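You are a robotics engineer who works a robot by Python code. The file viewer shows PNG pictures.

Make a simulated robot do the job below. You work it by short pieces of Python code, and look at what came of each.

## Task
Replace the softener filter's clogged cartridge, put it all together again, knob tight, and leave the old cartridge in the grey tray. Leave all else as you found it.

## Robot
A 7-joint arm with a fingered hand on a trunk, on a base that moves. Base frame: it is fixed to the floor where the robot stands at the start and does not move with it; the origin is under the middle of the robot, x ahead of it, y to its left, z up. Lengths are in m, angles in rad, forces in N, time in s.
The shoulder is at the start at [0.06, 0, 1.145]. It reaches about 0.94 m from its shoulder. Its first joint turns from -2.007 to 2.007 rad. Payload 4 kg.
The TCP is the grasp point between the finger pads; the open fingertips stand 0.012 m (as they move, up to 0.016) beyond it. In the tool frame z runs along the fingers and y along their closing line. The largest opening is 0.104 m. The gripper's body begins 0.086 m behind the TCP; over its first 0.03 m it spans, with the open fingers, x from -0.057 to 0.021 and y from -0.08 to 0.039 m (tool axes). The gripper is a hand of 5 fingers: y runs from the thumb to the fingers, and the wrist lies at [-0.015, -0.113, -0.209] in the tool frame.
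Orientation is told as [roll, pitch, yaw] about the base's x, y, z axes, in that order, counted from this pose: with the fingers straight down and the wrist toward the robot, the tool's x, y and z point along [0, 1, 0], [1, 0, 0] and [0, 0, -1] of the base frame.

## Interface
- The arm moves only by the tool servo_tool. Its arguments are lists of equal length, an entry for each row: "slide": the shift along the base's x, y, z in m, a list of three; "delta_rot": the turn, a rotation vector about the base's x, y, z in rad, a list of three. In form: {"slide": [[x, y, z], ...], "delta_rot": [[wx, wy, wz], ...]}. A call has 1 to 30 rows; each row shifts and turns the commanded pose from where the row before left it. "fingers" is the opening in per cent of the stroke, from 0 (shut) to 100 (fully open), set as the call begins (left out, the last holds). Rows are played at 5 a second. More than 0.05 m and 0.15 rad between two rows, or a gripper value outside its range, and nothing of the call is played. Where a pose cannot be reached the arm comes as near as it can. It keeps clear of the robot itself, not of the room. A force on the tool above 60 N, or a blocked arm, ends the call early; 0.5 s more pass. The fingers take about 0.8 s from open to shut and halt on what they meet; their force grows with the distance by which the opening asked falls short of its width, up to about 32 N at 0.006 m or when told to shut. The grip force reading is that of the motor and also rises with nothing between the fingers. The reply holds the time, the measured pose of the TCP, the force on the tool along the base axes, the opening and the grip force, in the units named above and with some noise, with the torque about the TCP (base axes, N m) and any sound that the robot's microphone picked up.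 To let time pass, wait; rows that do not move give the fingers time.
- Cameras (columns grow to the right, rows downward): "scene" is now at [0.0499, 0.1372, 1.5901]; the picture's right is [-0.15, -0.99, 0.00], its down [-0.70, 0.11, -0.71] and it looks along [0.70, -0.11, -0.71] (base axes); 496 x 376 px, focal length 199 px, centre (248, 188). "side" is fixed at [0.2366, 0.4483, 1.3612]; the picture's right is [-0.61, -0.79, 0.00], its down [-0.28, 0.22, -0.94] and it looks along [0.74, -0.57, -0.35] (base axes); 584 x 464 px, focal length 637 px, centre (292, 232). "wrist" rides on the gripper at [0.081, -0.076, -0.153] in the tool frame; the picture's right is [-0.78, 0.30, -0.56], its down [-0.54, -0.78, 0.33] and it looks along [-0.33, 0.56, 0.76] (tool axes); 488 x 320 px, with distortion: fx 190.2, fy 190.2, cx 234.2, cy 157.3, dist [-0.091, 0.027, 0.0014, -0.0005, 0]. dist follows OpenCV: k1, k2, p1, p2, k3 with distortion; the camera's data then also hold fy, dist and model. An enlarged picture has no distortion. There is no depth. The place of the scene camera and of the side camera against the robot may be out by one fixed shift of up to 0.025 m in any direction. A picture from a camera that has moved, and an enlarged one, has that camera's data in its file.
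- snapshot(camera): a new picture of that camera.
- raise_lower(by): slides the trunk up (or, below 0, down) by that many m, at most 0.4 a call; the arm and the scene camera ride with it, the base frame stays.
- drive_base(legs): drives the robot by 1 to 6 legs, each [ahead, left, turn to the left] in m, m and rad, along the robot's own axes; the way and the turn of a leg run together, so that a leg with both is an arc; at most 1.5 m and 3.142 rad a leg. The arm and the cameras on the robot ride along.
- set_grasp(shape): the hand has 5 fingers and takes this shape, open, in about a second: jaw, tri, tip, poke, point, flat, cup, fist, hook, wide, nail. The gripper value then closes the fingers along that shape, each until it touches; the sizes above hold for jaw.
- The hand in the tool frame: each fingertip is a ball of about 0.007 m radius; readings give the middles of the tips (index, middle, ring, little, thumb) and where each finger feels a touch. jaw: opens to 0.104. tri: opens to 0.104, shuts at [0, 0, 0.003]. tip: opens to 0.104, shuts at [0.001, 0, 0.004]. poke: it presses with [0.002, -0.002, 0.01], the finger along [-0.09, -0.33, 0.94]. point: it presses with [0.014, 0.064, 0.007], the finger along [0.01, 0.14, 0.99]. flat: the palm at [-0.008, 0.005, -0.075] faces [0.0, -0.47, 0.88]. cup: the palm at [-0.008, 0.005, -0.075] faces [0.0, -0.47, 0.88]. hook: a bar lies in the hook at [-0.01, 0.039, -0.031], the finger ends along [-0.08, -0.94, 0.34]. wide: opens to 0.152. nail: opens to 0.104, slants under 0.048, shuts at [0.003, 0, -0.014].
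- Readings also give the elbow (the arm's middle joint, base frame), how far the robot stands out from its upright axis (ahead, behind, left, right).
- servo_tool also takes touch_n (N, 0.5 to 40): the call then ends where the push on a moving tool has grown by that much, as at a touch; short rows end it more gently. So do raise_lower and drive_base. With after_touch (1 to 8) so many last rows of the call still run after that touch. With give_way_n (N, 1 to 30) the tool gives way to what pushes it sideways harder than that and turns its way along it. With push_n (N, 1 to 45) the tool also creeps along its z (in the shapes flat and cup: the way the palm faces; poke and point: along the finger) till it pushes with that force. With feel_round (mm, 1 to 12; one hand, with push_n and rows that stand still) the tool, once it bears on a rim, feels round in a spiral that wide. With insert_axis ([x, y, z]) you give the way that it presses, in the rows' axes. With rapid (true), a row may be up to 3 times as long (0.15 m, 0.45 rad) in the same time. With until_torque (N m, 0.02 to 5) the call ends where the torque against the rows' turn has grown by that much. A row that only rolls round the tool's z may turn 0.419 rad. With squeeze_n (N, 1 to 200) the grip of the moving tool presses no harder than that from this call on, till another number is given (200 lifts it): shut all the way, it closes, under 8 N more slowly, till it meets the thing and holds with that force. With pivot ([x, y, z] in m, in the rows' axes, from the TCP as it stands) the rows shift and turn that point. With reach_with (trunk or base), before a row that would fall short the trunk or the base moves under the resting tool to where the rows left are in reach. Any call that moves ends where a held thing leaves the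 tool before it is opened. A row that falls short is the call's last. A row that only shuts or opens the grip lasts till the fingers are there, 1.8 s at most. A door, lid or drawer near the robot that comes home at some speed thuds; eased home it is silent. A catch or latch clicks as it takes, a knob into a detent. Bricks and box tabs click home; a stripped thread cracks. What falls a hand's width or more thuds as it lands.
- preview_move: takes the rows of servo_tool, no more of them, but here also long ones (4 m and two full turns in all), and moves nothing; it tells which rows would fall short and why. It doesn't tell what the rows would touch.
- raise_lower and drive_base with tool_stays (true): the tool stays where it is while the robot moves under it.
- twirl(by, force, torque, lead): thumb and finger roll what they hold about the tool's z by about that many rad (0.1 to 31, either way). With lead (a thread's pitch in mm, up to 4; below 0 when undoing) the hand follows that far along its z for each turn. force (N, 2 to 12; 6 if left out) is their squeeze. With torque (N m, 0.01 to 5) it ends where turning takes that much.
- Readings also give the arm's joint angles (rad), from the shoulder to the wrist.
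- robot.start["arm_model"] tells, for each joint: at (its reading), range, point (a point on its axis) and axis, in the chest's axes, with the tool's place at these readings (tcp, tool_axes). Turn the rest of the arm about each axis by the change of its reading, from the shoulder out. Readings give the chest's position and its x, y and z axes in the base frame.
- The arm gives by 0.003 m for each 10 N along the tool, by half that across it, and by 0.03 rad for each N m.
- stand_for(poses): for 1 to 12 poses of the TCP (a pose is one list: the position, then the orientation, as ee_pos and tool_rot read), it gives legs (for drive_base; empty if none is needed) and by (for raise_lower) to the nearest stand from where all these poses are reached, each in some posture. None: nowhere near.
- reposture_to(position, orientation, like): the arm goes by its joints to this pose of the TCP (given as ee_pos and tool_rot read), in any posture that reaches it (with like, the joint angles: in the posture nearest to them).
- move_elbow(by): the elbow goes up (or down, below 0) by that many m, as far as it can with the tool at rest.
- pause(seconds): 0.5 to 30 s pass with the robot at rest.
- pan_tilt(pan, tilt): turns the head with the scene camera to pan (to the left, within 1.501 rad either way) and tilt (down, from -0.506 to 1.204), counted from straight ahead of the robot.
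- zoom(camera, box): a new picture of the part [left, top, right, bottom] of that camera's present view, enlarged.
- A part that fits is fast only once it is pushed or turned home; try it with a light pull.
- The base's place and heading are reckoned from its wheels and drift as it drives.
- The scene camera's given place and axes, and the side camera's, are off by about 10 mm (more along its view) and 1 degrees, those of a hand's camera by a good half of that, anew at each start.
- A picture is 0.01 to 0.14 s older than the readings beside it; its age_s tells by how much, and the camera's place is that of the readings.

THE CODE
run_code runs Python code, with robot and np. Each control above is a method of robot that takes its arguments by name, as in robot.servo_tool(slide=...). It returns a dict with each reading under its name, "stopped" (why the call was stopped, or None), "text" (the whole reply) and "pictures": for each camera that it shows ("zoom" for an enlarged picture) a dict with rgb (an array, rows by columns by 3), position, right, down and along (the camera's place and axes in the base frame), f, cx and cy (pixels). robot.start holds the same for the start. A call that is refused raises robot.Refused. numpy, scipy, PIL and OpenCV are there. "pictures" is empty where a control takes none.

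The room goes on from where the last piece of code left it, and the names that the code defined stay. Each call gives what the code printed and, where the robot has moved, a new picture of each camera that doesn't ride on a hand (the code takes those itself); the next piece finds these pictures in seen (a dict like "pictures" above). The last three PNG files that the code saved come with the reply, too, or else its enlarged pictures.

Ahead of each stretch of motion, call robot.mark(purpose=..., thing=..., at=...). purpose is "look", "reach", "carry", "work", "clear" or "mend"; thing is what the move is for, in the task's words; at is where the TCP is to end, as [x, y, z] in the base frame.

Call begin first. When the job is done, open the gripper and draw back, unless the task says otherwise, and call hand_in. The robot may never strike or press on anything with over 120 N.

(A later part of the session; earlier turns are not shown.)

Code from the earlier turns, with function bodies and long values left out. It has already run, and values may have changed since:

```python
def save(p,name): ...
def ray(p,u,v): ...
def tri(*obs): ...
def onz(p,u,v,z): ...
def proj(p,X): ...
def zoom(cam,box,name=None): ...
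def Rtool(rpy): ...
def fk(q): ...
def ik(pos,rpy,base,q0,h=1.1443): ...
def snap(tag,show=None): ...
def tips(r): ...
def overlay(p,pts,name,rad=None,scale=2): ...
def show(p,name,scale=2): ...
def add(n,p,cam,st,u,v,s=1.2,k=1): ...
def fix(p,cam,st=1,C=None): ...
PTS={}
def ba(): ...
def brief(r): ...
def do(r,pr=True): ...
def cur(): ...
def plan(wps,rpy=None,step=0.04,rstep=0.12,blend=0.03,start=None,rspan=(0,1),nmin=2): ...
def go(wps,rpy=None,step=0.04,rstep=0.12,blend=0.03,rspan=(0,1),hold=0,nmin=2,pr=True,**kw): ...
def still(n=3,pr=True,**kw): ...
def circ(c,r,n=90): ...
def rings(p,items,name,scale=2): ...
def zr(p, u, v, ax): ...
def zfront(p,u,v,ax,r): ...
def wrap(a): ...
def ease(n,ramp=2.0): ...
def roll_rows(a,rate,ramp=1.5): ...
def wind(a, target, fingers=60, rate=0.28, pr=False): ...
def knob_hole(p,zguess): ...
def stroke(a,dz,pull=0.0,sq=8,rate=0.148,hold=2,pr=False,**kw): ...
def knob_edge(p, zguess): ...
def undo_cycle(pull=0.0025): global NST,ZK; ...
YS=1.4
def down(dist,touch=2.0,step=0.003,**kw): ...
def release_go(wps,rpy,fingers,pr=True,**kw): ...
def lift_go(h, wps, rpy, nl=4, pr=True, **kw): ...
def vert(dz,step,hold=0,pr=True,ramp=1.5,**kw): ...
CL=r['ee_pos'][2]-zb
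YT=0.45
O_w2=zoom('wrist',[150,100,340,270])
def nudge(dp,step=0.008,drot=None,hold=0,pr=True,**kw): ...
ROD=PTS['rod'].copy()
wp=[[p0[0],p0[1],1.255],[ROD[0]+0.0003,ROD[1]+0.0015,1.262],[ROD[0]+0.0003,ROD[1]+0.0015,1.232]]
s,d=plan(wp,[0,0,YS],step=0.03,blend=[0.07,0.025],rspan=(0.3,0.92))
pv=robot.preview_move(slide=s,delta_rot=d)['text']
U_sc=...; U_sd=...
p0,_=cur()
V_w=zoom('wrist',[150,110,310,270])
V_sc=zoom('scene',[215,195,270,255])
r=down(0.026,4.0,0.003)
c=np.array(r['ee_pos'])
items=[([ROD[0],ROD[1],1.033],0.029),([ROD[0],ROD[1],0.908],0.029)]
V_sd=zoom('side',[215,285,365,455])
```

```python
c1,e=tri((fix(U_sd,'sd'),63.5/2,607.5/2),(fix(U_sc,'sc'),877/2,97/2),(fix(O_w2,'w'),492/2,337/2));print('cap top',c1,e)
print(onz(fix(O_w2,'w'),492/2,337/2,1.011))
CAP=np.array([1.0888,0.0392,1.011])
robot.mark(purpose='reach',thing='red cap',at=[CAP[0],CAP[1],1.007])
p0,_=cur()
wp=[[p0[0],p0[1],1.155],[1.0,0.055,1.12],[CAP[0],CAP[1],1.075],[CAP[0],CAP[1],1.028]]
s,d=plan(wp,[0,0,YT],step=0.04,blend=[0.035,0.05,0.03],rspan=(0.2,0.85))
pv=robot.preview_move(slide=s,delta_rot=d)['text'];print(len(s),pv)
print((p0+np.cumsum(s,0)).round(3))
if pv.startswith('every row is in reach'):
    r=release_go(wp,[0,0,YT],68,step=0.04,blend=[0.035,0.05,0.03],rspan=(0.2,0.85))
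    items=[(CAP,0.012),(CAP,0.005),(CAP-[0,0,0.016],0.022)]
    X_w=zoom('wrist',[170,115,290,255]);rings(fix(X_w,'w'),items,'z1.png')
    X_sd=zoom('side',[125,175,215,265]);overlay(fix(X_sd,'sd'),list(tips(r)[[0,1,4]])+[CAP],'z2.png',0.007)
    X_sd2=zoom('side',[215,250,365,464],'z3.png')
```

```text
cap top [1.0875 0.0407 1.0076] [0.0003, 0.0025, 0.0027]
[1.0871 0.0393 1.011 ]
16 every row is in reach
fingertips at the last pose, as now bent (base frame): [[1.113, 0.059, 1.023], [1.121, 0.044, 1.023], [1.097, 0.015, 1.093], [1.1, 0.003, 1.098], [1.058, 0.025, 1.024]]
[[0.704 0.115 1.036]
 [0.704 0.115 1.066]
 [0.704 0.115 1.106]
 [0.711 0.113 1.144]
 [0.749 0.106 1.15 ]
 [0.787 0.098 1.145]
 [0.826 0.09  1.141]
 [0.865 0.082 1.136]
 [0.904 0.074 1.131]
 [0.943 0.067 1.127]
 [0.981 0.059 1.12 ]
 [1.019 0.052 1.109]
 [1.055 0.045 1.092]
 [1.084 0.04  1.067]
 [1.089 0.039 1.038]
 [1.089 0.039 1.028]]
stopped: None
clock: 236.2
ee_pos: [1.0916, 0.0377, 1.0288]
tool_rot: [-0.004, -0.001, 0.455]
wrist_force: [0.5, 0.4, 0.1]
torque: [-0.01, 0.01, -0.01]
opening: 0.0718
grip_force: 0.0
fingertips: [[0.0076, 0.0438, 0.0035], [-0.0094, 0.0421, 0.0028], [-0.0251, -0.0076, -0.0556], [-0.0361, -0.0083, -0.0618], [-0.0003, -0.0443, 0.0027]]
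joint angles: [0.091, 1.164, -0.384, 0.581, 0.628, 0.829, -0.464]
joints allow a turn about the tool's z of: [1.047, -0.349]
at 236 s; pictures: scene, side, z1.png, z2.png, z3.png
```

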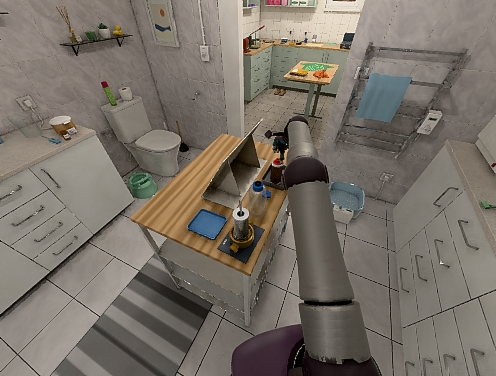

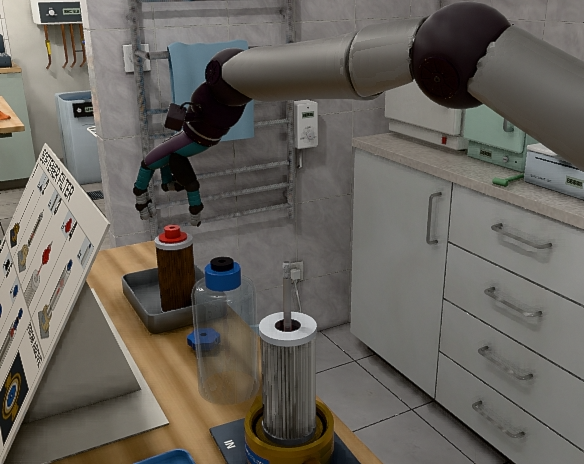

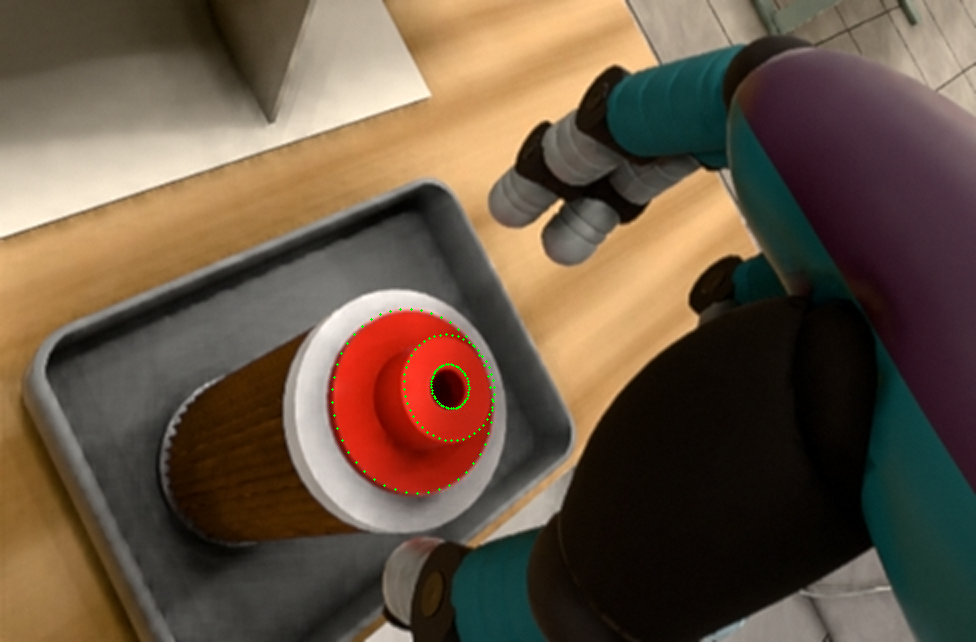

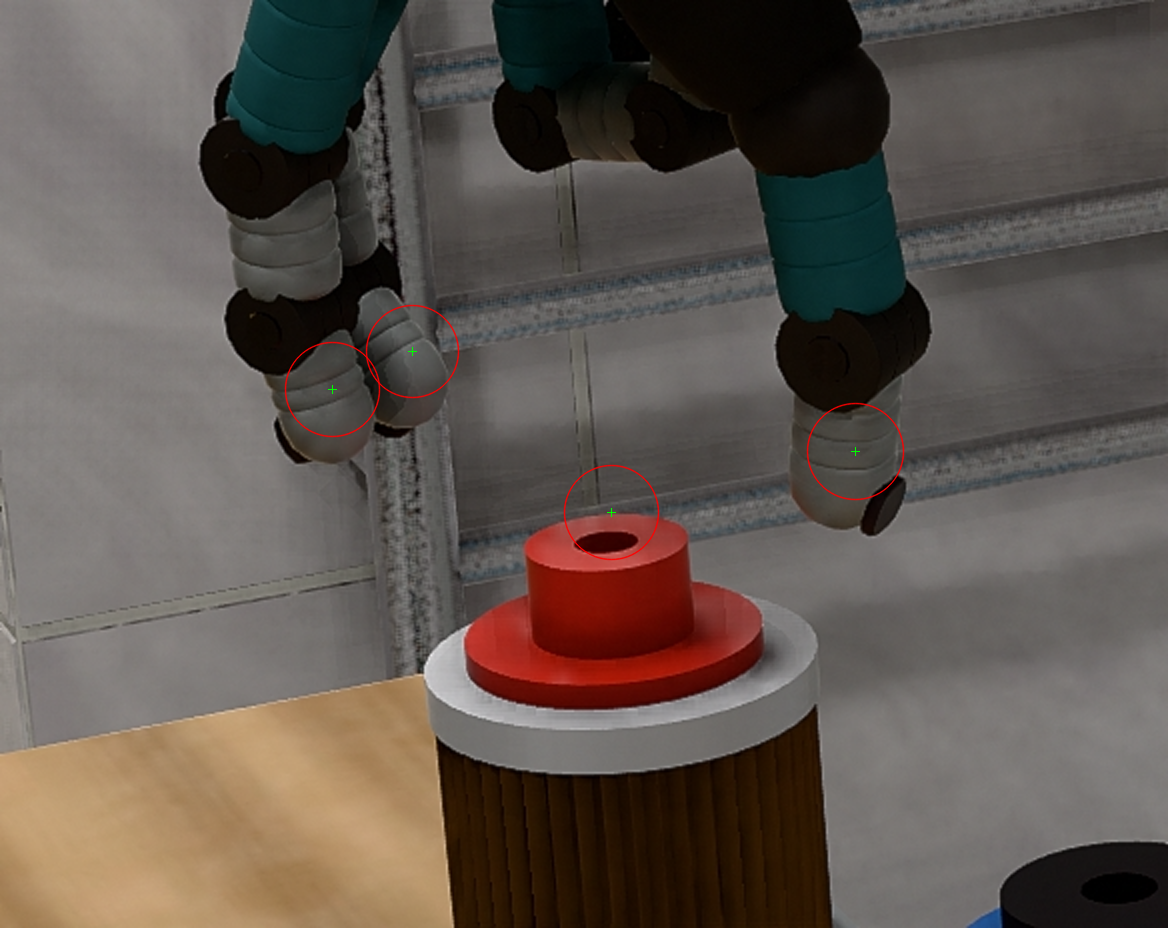

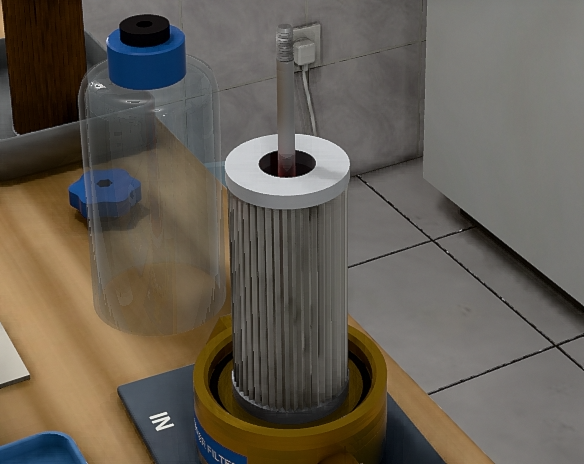

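```python
p0,_=cur()
r=nudge([-0.0017,0.0018,1.0075-p0[2]],step=0.008,drot=[0.002,0.002,0],fingers=38,pr=False);print(r['ee_pos'],r['tool_rot'],r['wrist_force'])
X_sd=zoom('side',[135,195,205,265]);show(X_sd,'z1.png')
X_w=zoom('wrist',[170,115,290,255]);rings(fix(X_w,'w'),items,'z2.png')
```

```text
[1.0887, 0.0417, 1.0057] [0.007, -0.002, 0.454] [-0.4, 0.0, -0.2]
at 238 s; pictures: scene, side, z1.png, z2.png
```

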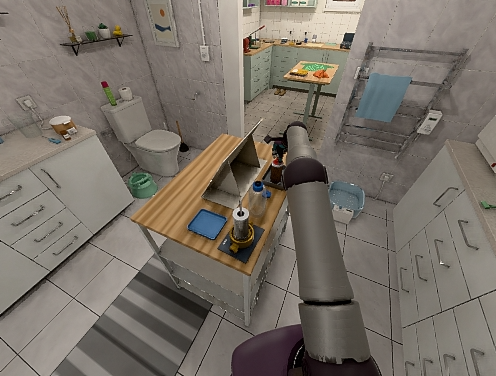

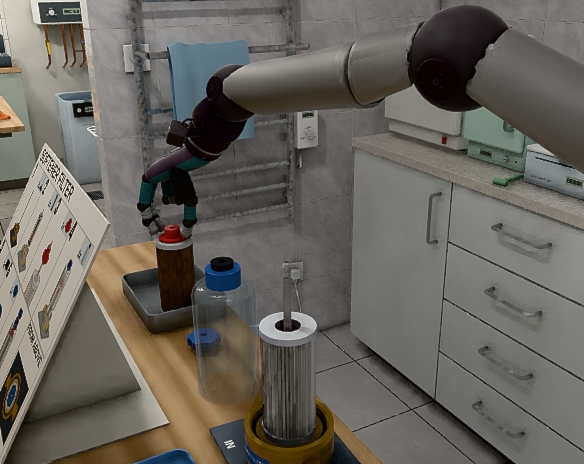

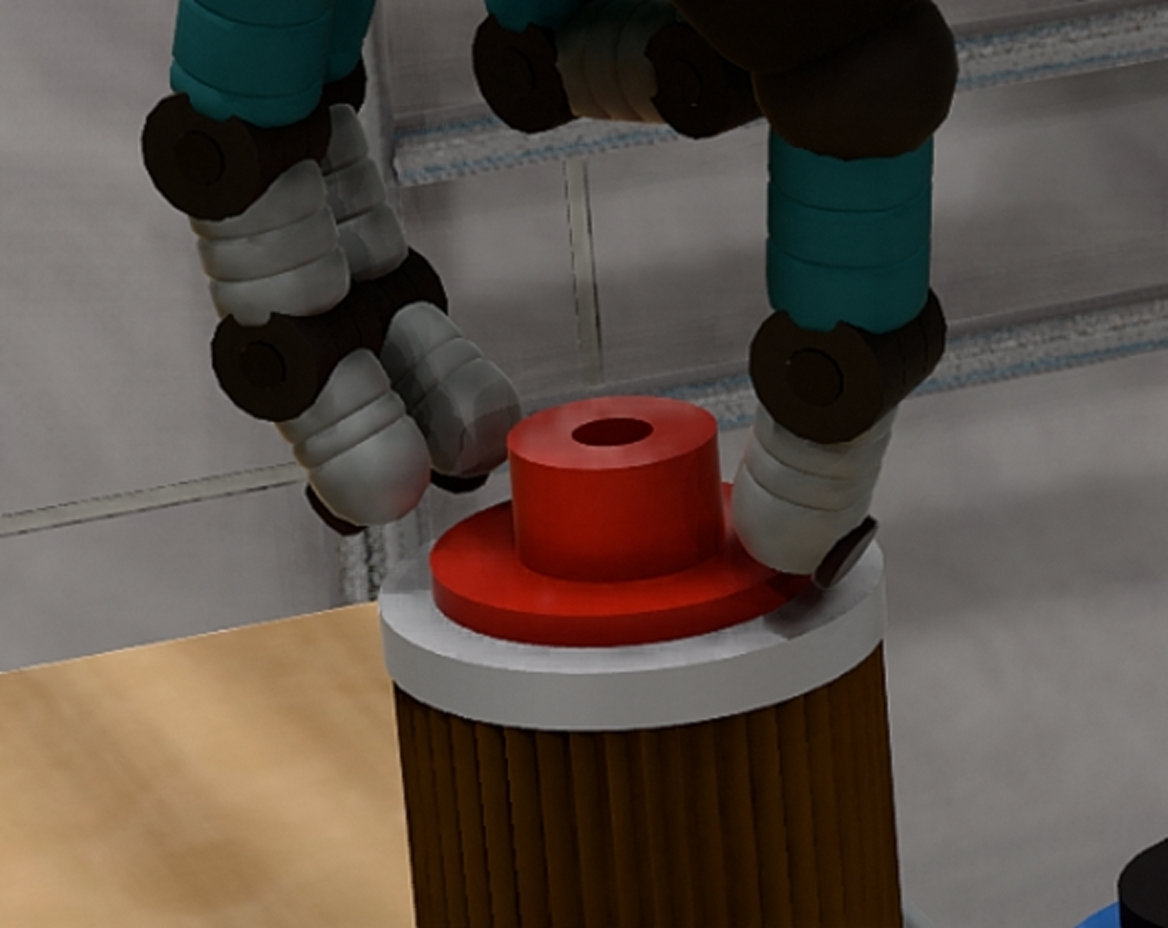

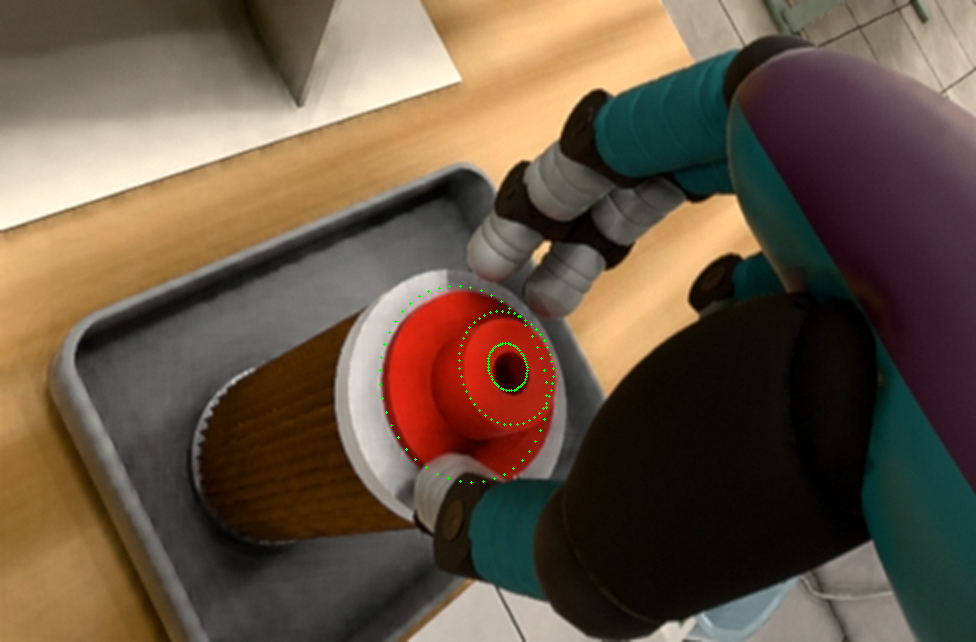

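```python
r=do(robot.servo_tool(slide=[[0.0004,-0.0018,0.0003]],delta_rot=[[-0.003,0,0]]),False);print(r['ee_pos'],r['tool_rot'])
r=still(3,fingers=0,squeeze_n=10)
X_sd=zoom('side',[135,195,205,265]);show(X_sd,'z1.png')
X_w=zoom('wrist',[170,115,290,255]);rings(fix(X_w,'w'),items,'z2.png')
```

```text
[1.0887, 0.0387, 1.0065] [0.007, -0.002, 0.454]
stopped: None
clock: 240.6
ee_pos: [1.0887, 0.0385, 1.0066]
tool_rot: [0.007, -0.002, 0.454]
wrist_force: [0.1, 0.2, 0.8]
mean force: [-0.02, 0.05, 0.06]
torque: [-0.02, -0.01, -0.01]
opening: 0.0173
grip_force: 8.6
fingertips: [[0.0092, 0.0141, 0.0041], [-0.0093, 0.0157, 0.0043], [-0.0252, -0.006, -0.064], [-0.0365, -0.0064, -0.069], [-0.0002, -0.0173, 0.0029]]
touch: [[0.0071, 0.0094, 0.0045], [-0.0056, 0.0105, 0.0037], -, -, [-0.0002, -0.013, 0.0029]]
joint angles: [0.089, 1.169, -0.361, 0.63, 0.639, 0.78, -0.492]
joints allow a turn about the tool's z of: [1.047, -0.349]
at 241 s; pictures: scene, side, z1.png, z2.png
```

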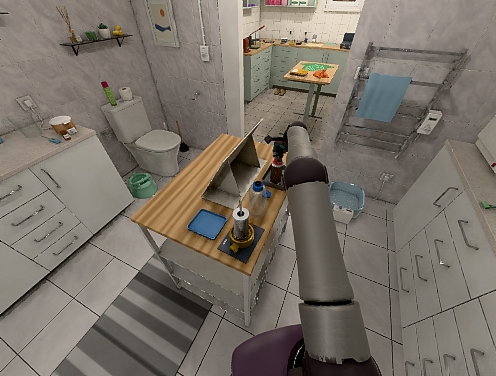

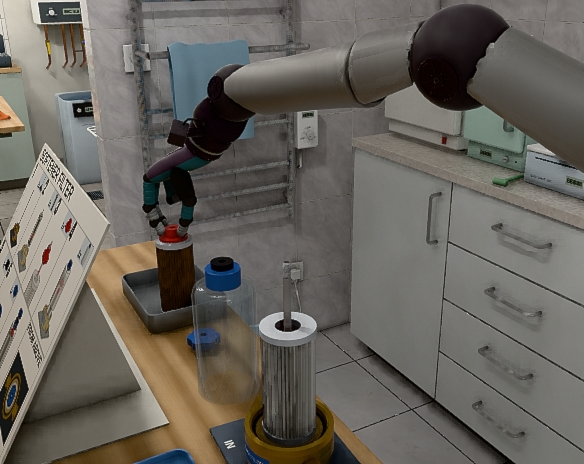

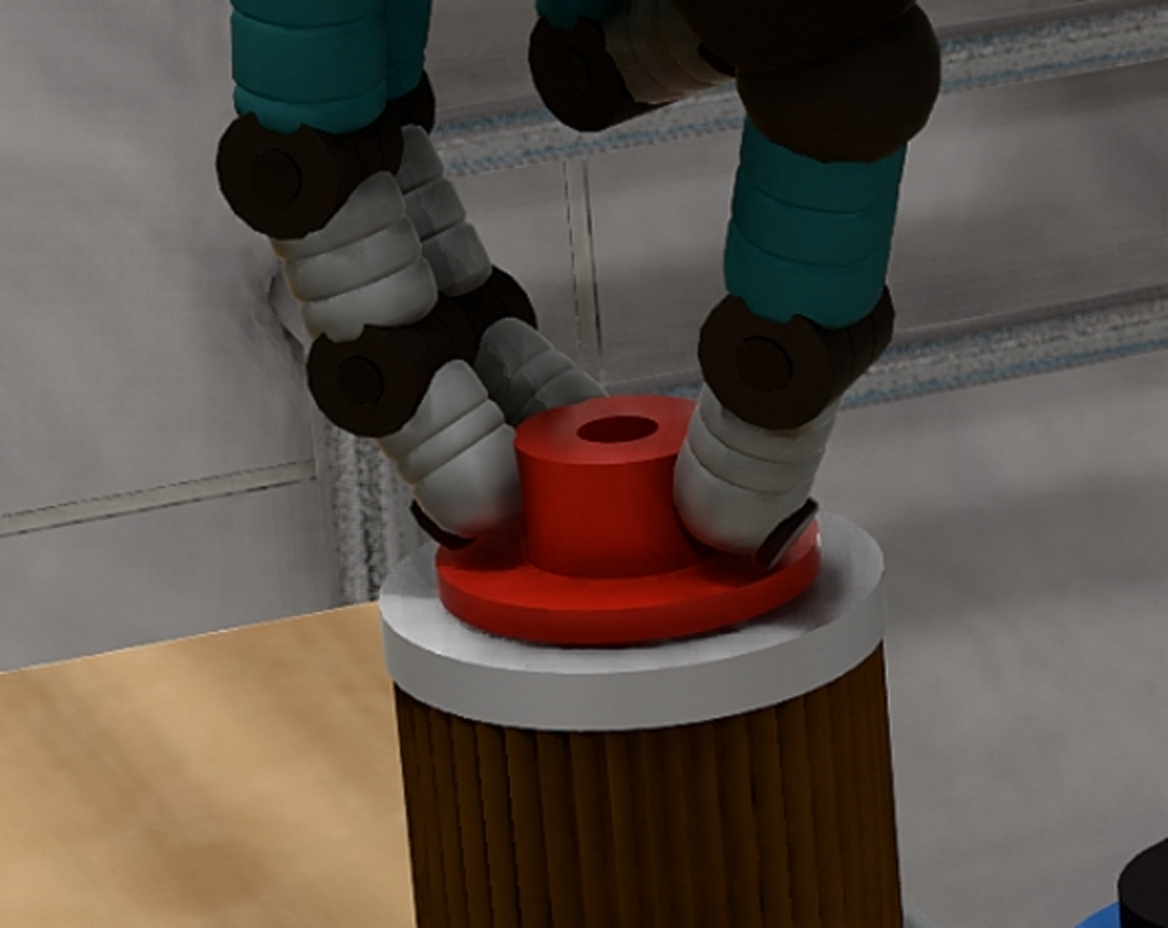

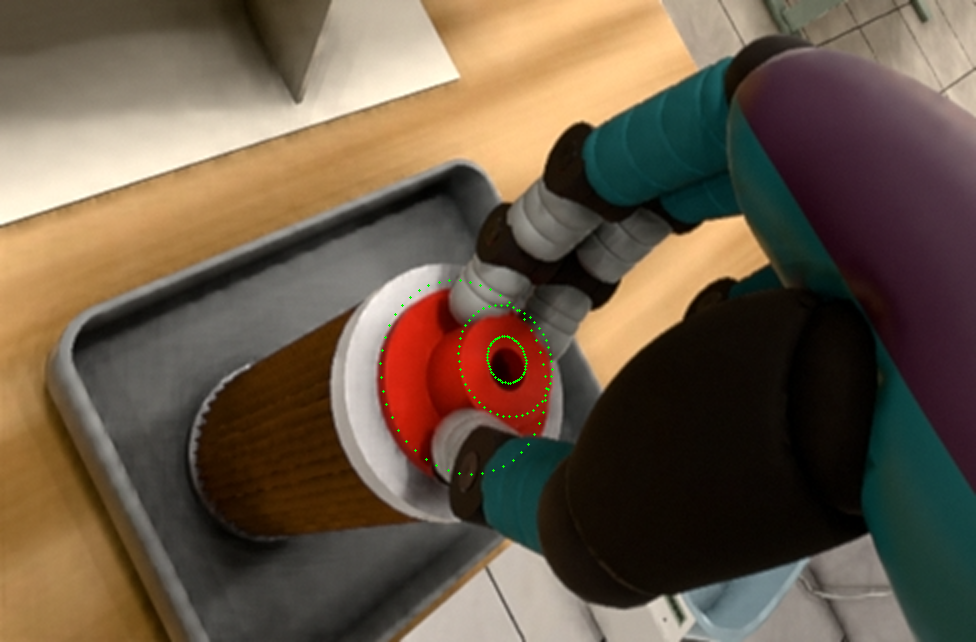

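```python
robot.mark(purpose='carry',thing='red cap',at=[ROD[0],ROD[1],1.049])
r=vert(0.028,0.008,pr=True)
X_sd=zoom('side',[135,185,205,255]);show(X_sd,'z1.png')
X_w=zoom('wrist',[170,115,290,255]);show(X_w,'z2.png')
```

```text
stopped: None
clock: 242.1
ee_pos: [1.09, 0.0394, 1.0329]
tool_rot: [0.007, -0.002, 0.454]
wrist_force: [0.3, 0.3, 0.1]
torque: [-0.01, 0.01, -0.03]
opening: 0.0164
grip_force: 9.0
fingertips: [[0.0092, 0.0141, 0.0041], [-0.0096, 0.0142, 0.0042], [-0.0248, -0.0037, -0.0656], [-0.0369, -0.0056, -0.0711], [0.0011, -0.0168, 0.0034]]
touch: [[0.0069, 0.01, 0.0042], [-0.007, 0.0107, 0.004], -, -, [0.0014, -0.0104, 0.0033]]
joint angles: [0.093, 1.15, -0.374, 0.588, 0.621, 0.836, -0.461]
joints allow a turn about the tool's z of: [1.047, -0.349]
at 242 s; pictures: scene, side, z1.png, z2.png
```

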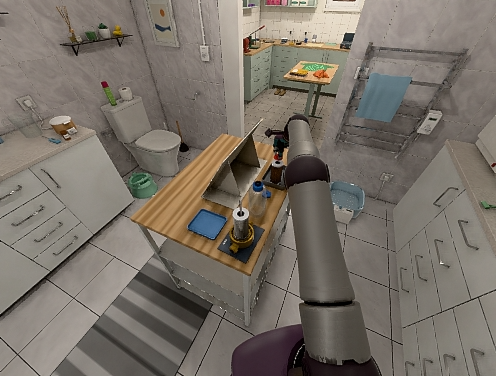

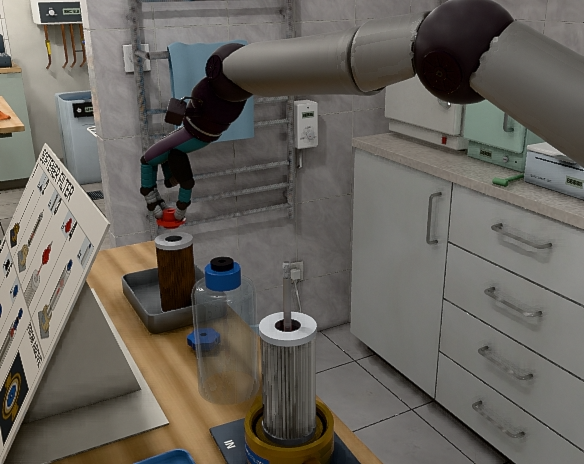

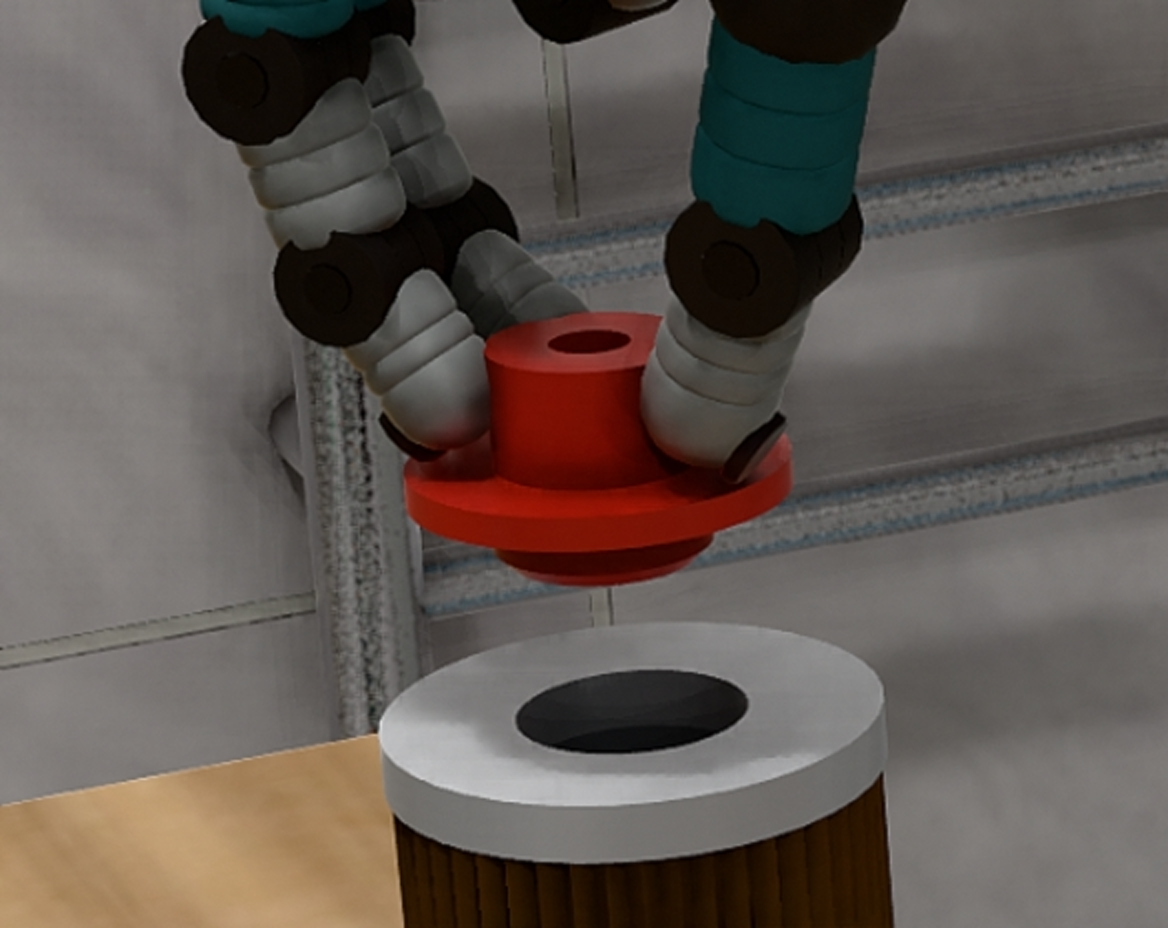

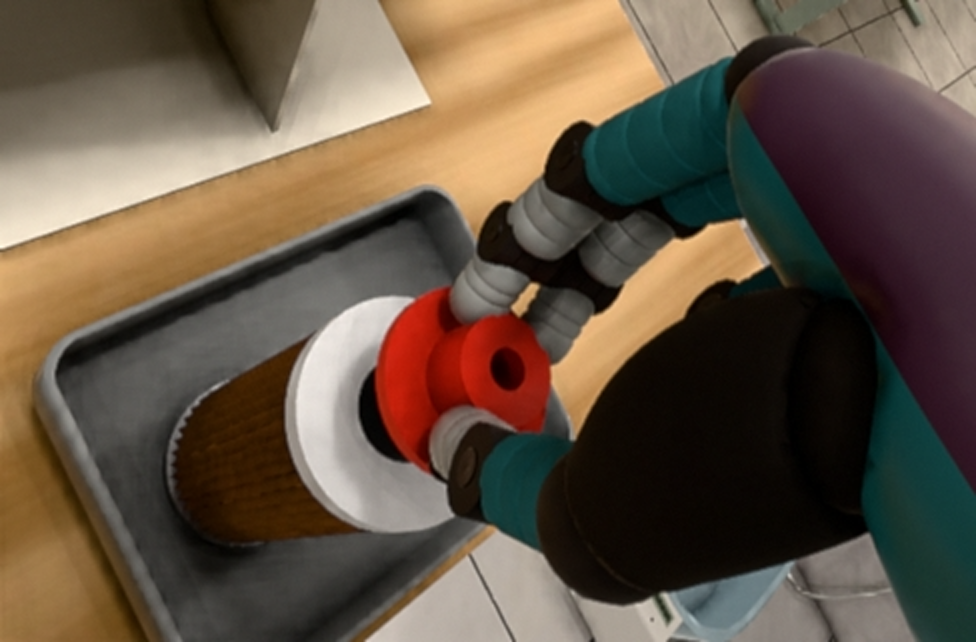

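```python
p0,_=cur()
T=np.array([ROD[0]+0.0002,ROD[1]+0.0012])
wp=[[p0[0]-0.03,p0[1]+0.005,1.11],[*T,1.175],[*T,1.135]]
s,d=plan(wp,[0,0,YS],step=0.04,blend=[0.05,0.035],rspan=(0.15,0.9))
pv=robot.preview_move(slide=s,delta_rot=d)['text'];print(len(s),pv)
print((p0+np.cumsum(s,0)).round(3))
def views(items,sdbox=[245,205,335,285],scbox=[222,178,258,212],wbox=[185,135,285,245]):
    a=zoom('side',sdbox);rings(fix(a,'sd'),items,'z1.png')
    b=zoom('wrist',wbox);rings(fix(b,'w'),items,'z2.png')
    c=zoom('scene',scbox);rings(fix(c,'sc'),items,'z3.png')
    return a,b,c
if pv.startswith('every row is in reach'):
    r=do(robot.servo_tool(slide=s,delta_rot=d))
    z=r['ee_pos'][2]+0.0045
    items=[([*ROD[:2],z],0.012),([*ROD[:2],z],0.0048),([*ROD[:2],z-0.016],0.022),(ROD,0.003)]
    Ya,Yb,Yc=views(items)
```

```text
14 every row is in reach
fingertips at the last pose, as now bent (base frame): [[0.697, 0.127, 1.132], [0.715, 0.124, 1.132], [0.727, 0.104, 1.202], [0.738, 0.1, 1.206], [0.699, 0.096, 1.133]]
[[1.086 0.04  1.042]
 [1.076 0.042 1.069]
 [1.053 0.046 1.1  ]
 [1.019 0.052 1.117]
 [0.982 0.059 1.124]
 [0.945 0.067 1.131]
 [0.907 0.074 1.138]
 [0.87  0.081 1.145]
 [0.832 0.088 1.152]
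 [0.795 0.095 1.159]
 [0.757 0.102 1.166]
 [0.719 0.11  1.168]
 [0.705 0.112 1.145]
 [0.705 0.112 1.135]]
stopped: None
clock: 245.7
ee_pos: [0.7026, 0.1106, 1.1365]
tool_rot: [-0.006, 0.006, 1.395]
wrist_force: [-0.7, 0.0, 0.5]
torque: [0.0, 0.0, 0.02]
opening: 0.0157
grip_force: 6.8
fingertips: [[0.0092, 0.0141, 0.0041], [-0.009, 0.0147, 0.0038], [-0.0248, -0.0037, -0.0656], [-0.0369, -0.0056, -0.0711], [-0.0001, -0.017, 0.0026]]
touch: [[0.0063, 0.009, 0.0037], [-0.0066, 0.0099, 0.0036], -, -, [-0.0016, -0.0123, 0.0031]]
joint angles: [-0.084, 0.202, -0.072, 1.792, 0.71, 0.88, -1.36]
joints allow a turn about the tool's z of: [0.524, -2.269]
at 246 s; pictures: scene, side, z1.png, z2.png, z3.png
```

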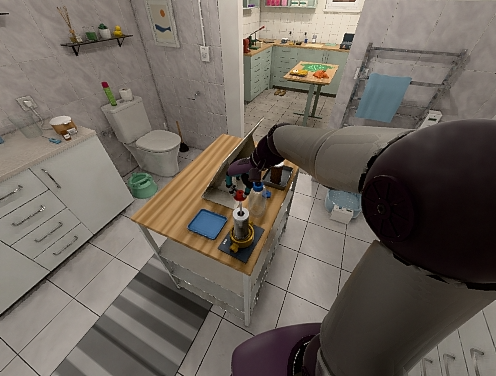

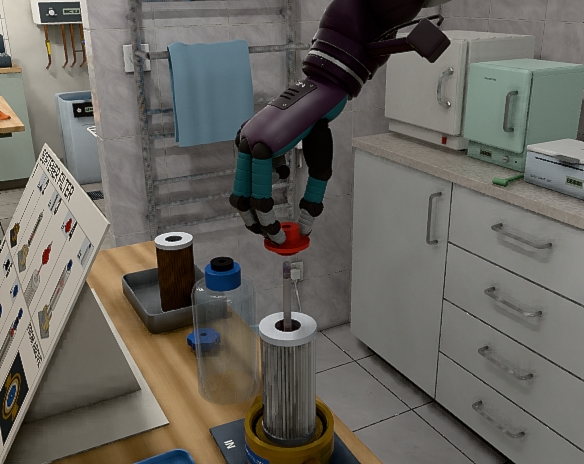

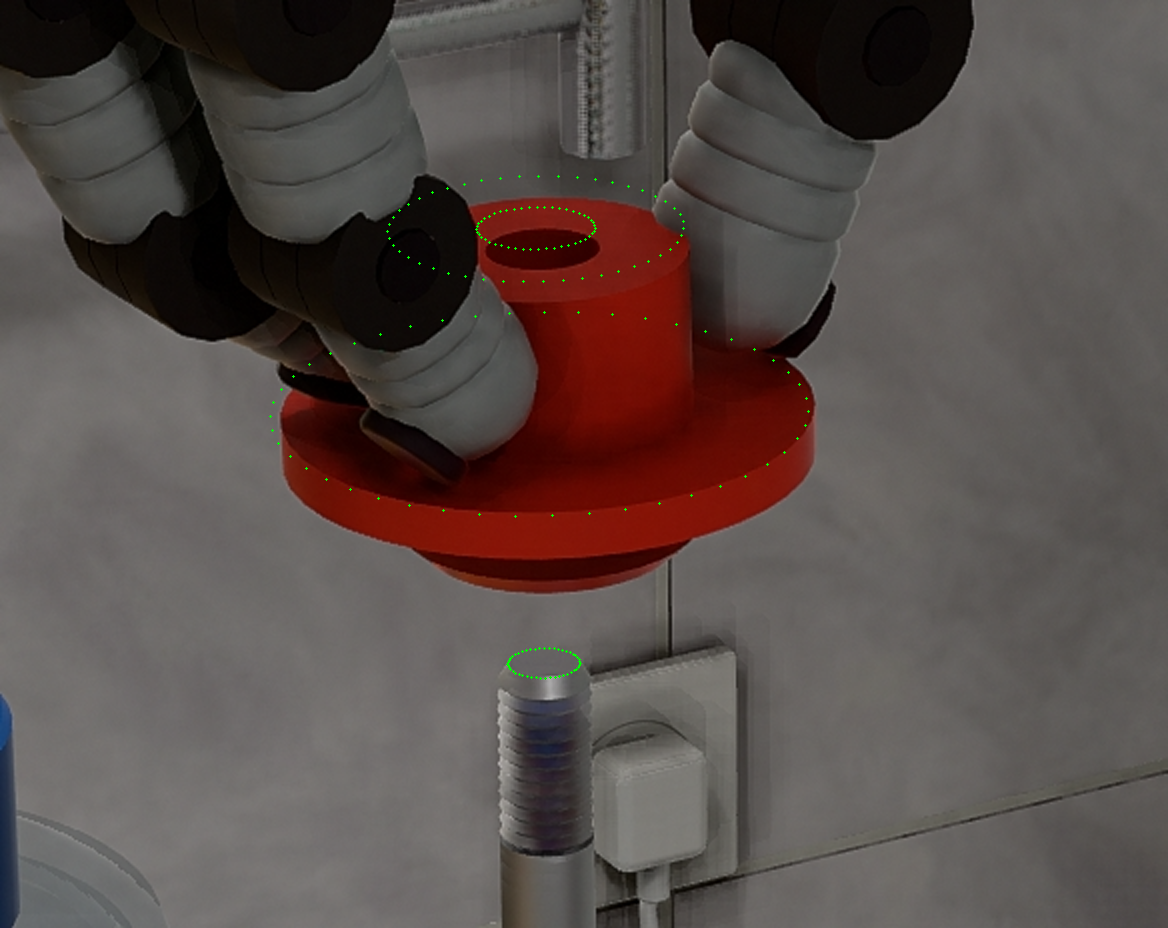

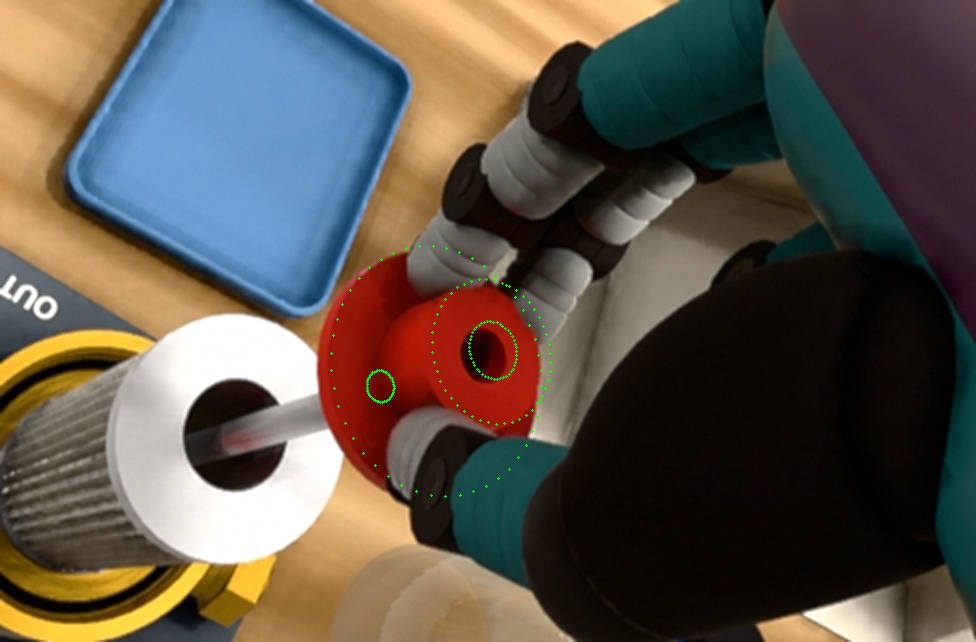

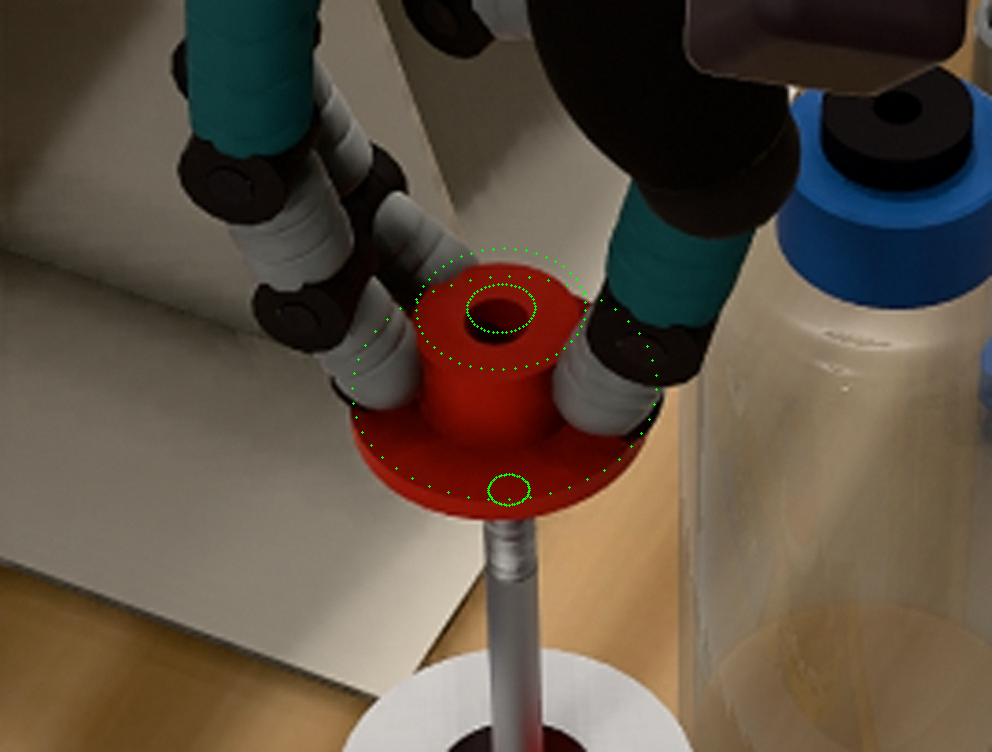

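```python
r=nudge([0.0011,0.0,-0.007],step=0.005,pr=False);print(r['ee_pos'],r['tool_rot'],r['opening'],r['grip_force'])
z=r['ee_pos'][2]+0.0032
items=[([*ROD[:2],z],0.012),([*ROD[:2],z],0.0048),([*ROD[:2],z-0.015],0.022),(ROD,0.003)]
Ya,Yb,Yc=views(items)
```

```text
[0.7039, 0.1125, 1.1293] [-0.005, 0.006, 1.395] 0.0161 7.4
at 247 s; pictures: scene, side, z1.png, z2.png, z3.png
```

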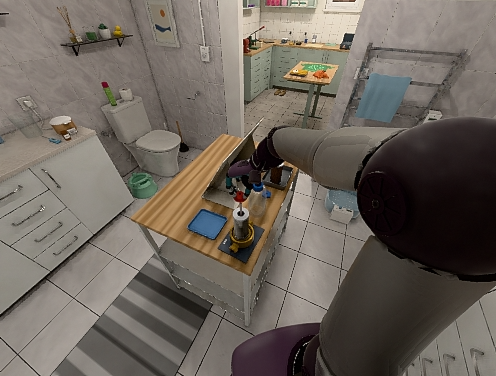

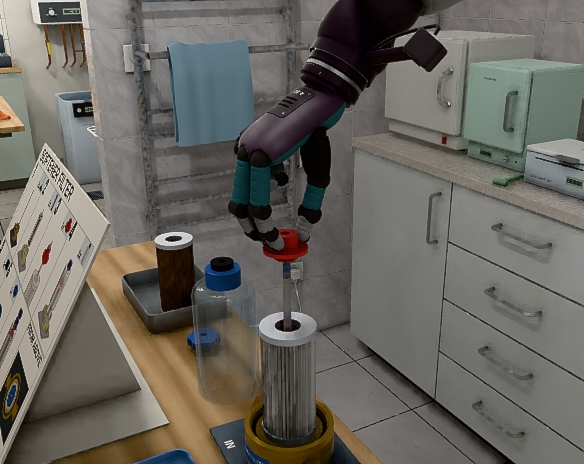

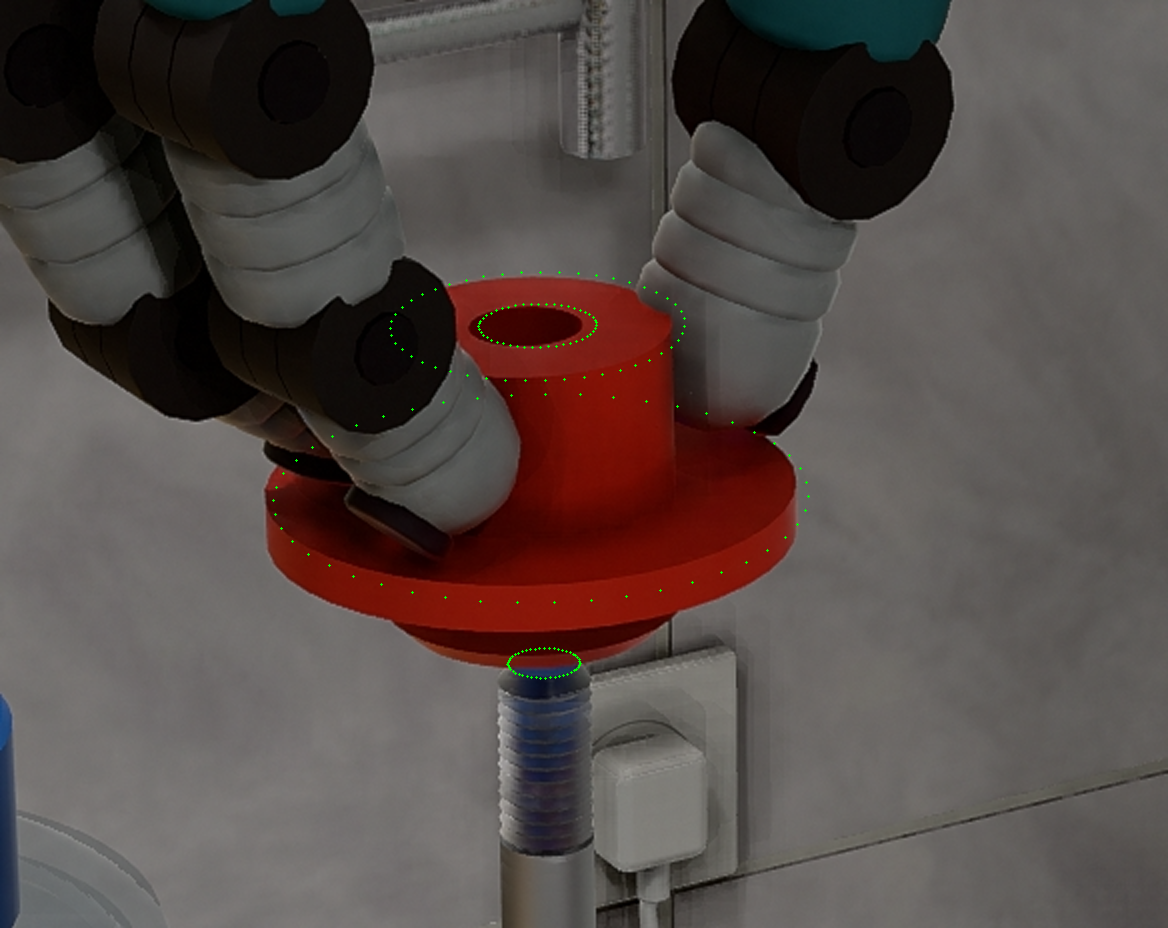

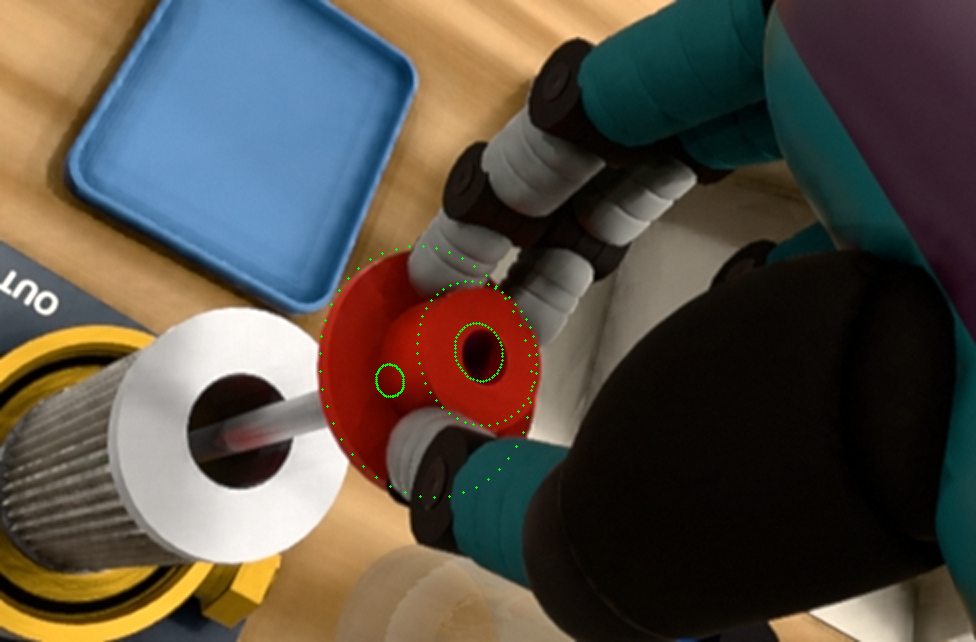

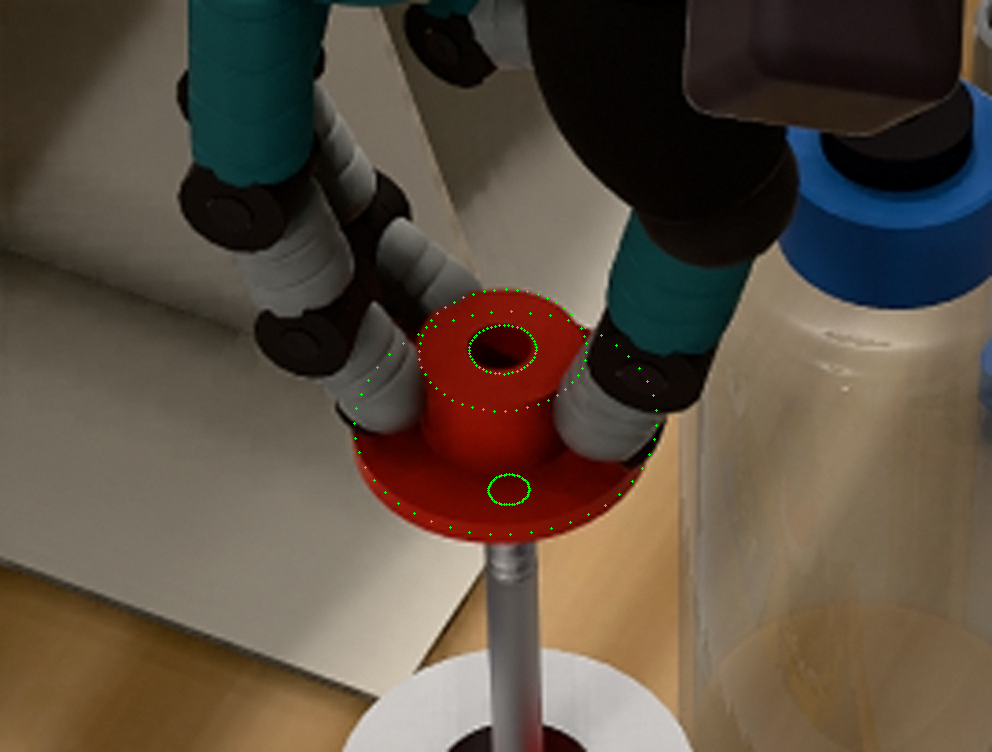

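```python
s=[[-0.0004,-0.0005,-0.001]]+[[0,0,-0.003]]*4+[[0,0,-0.005]]*11+[[0,0,-0.003]]*6
r=do(robot.servo_tool(slide=s,delta_rot=[[0,0,0]]*len(s),touch_n=3.5))
items=[([*ROD[:2],1.053],0.012),([*ROD[:2],1.037],0.022),([*ROD[:2],1.033],0.029)]
Ya,Yb,Yc=views(items,sdbox=[240,250,340,350],scbox=[220,192,262,230],wbox=[170,115,310,255])
```

```text
stopped: stopped in row 22: the force on the tool changed by as much as was asked; the commanded pose now lies on the row's line, as far along as the tool got
clock: 251.9
ee_pos: [0.7032, 0.1107, 1.0482]
tool_rot: [-0.006, 0.006, 1.395]
wrist_force: [0.1, -0.6, 0.3]
torque: [0.01, -0.04, 0.02]
opening: 0.0174
grip_force: 8.9
fingertips: [[0.0079, 0.0144, 0.0029], [-0.0088, 0.0154, 0.0033], [-0.0248, -0.0037, -0.0656], [-0.0369, -0.0056, -0.0711], [-0.0001, -0.017, 0.0026]]
touch: [[0.0071, 0.0084, 0.0048], [-0.007, 0.0099, 0.0031], -, -, [-0.0008, -0.0125, 0.0037]]
joint angles: [-0.03, 0.342, -0.01, 1.906, 0.88, 0.693, -1.606]
joints allow a turn about the tool's z of: [0.698, -2.793]
stopped in row 22: the force on the tool changed by as much as was asked; the commanded pose now lies on the row's line, as far along as the tool got
at 252 s; pictures: scene, side, z1.png, z2.png, z3.png
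```

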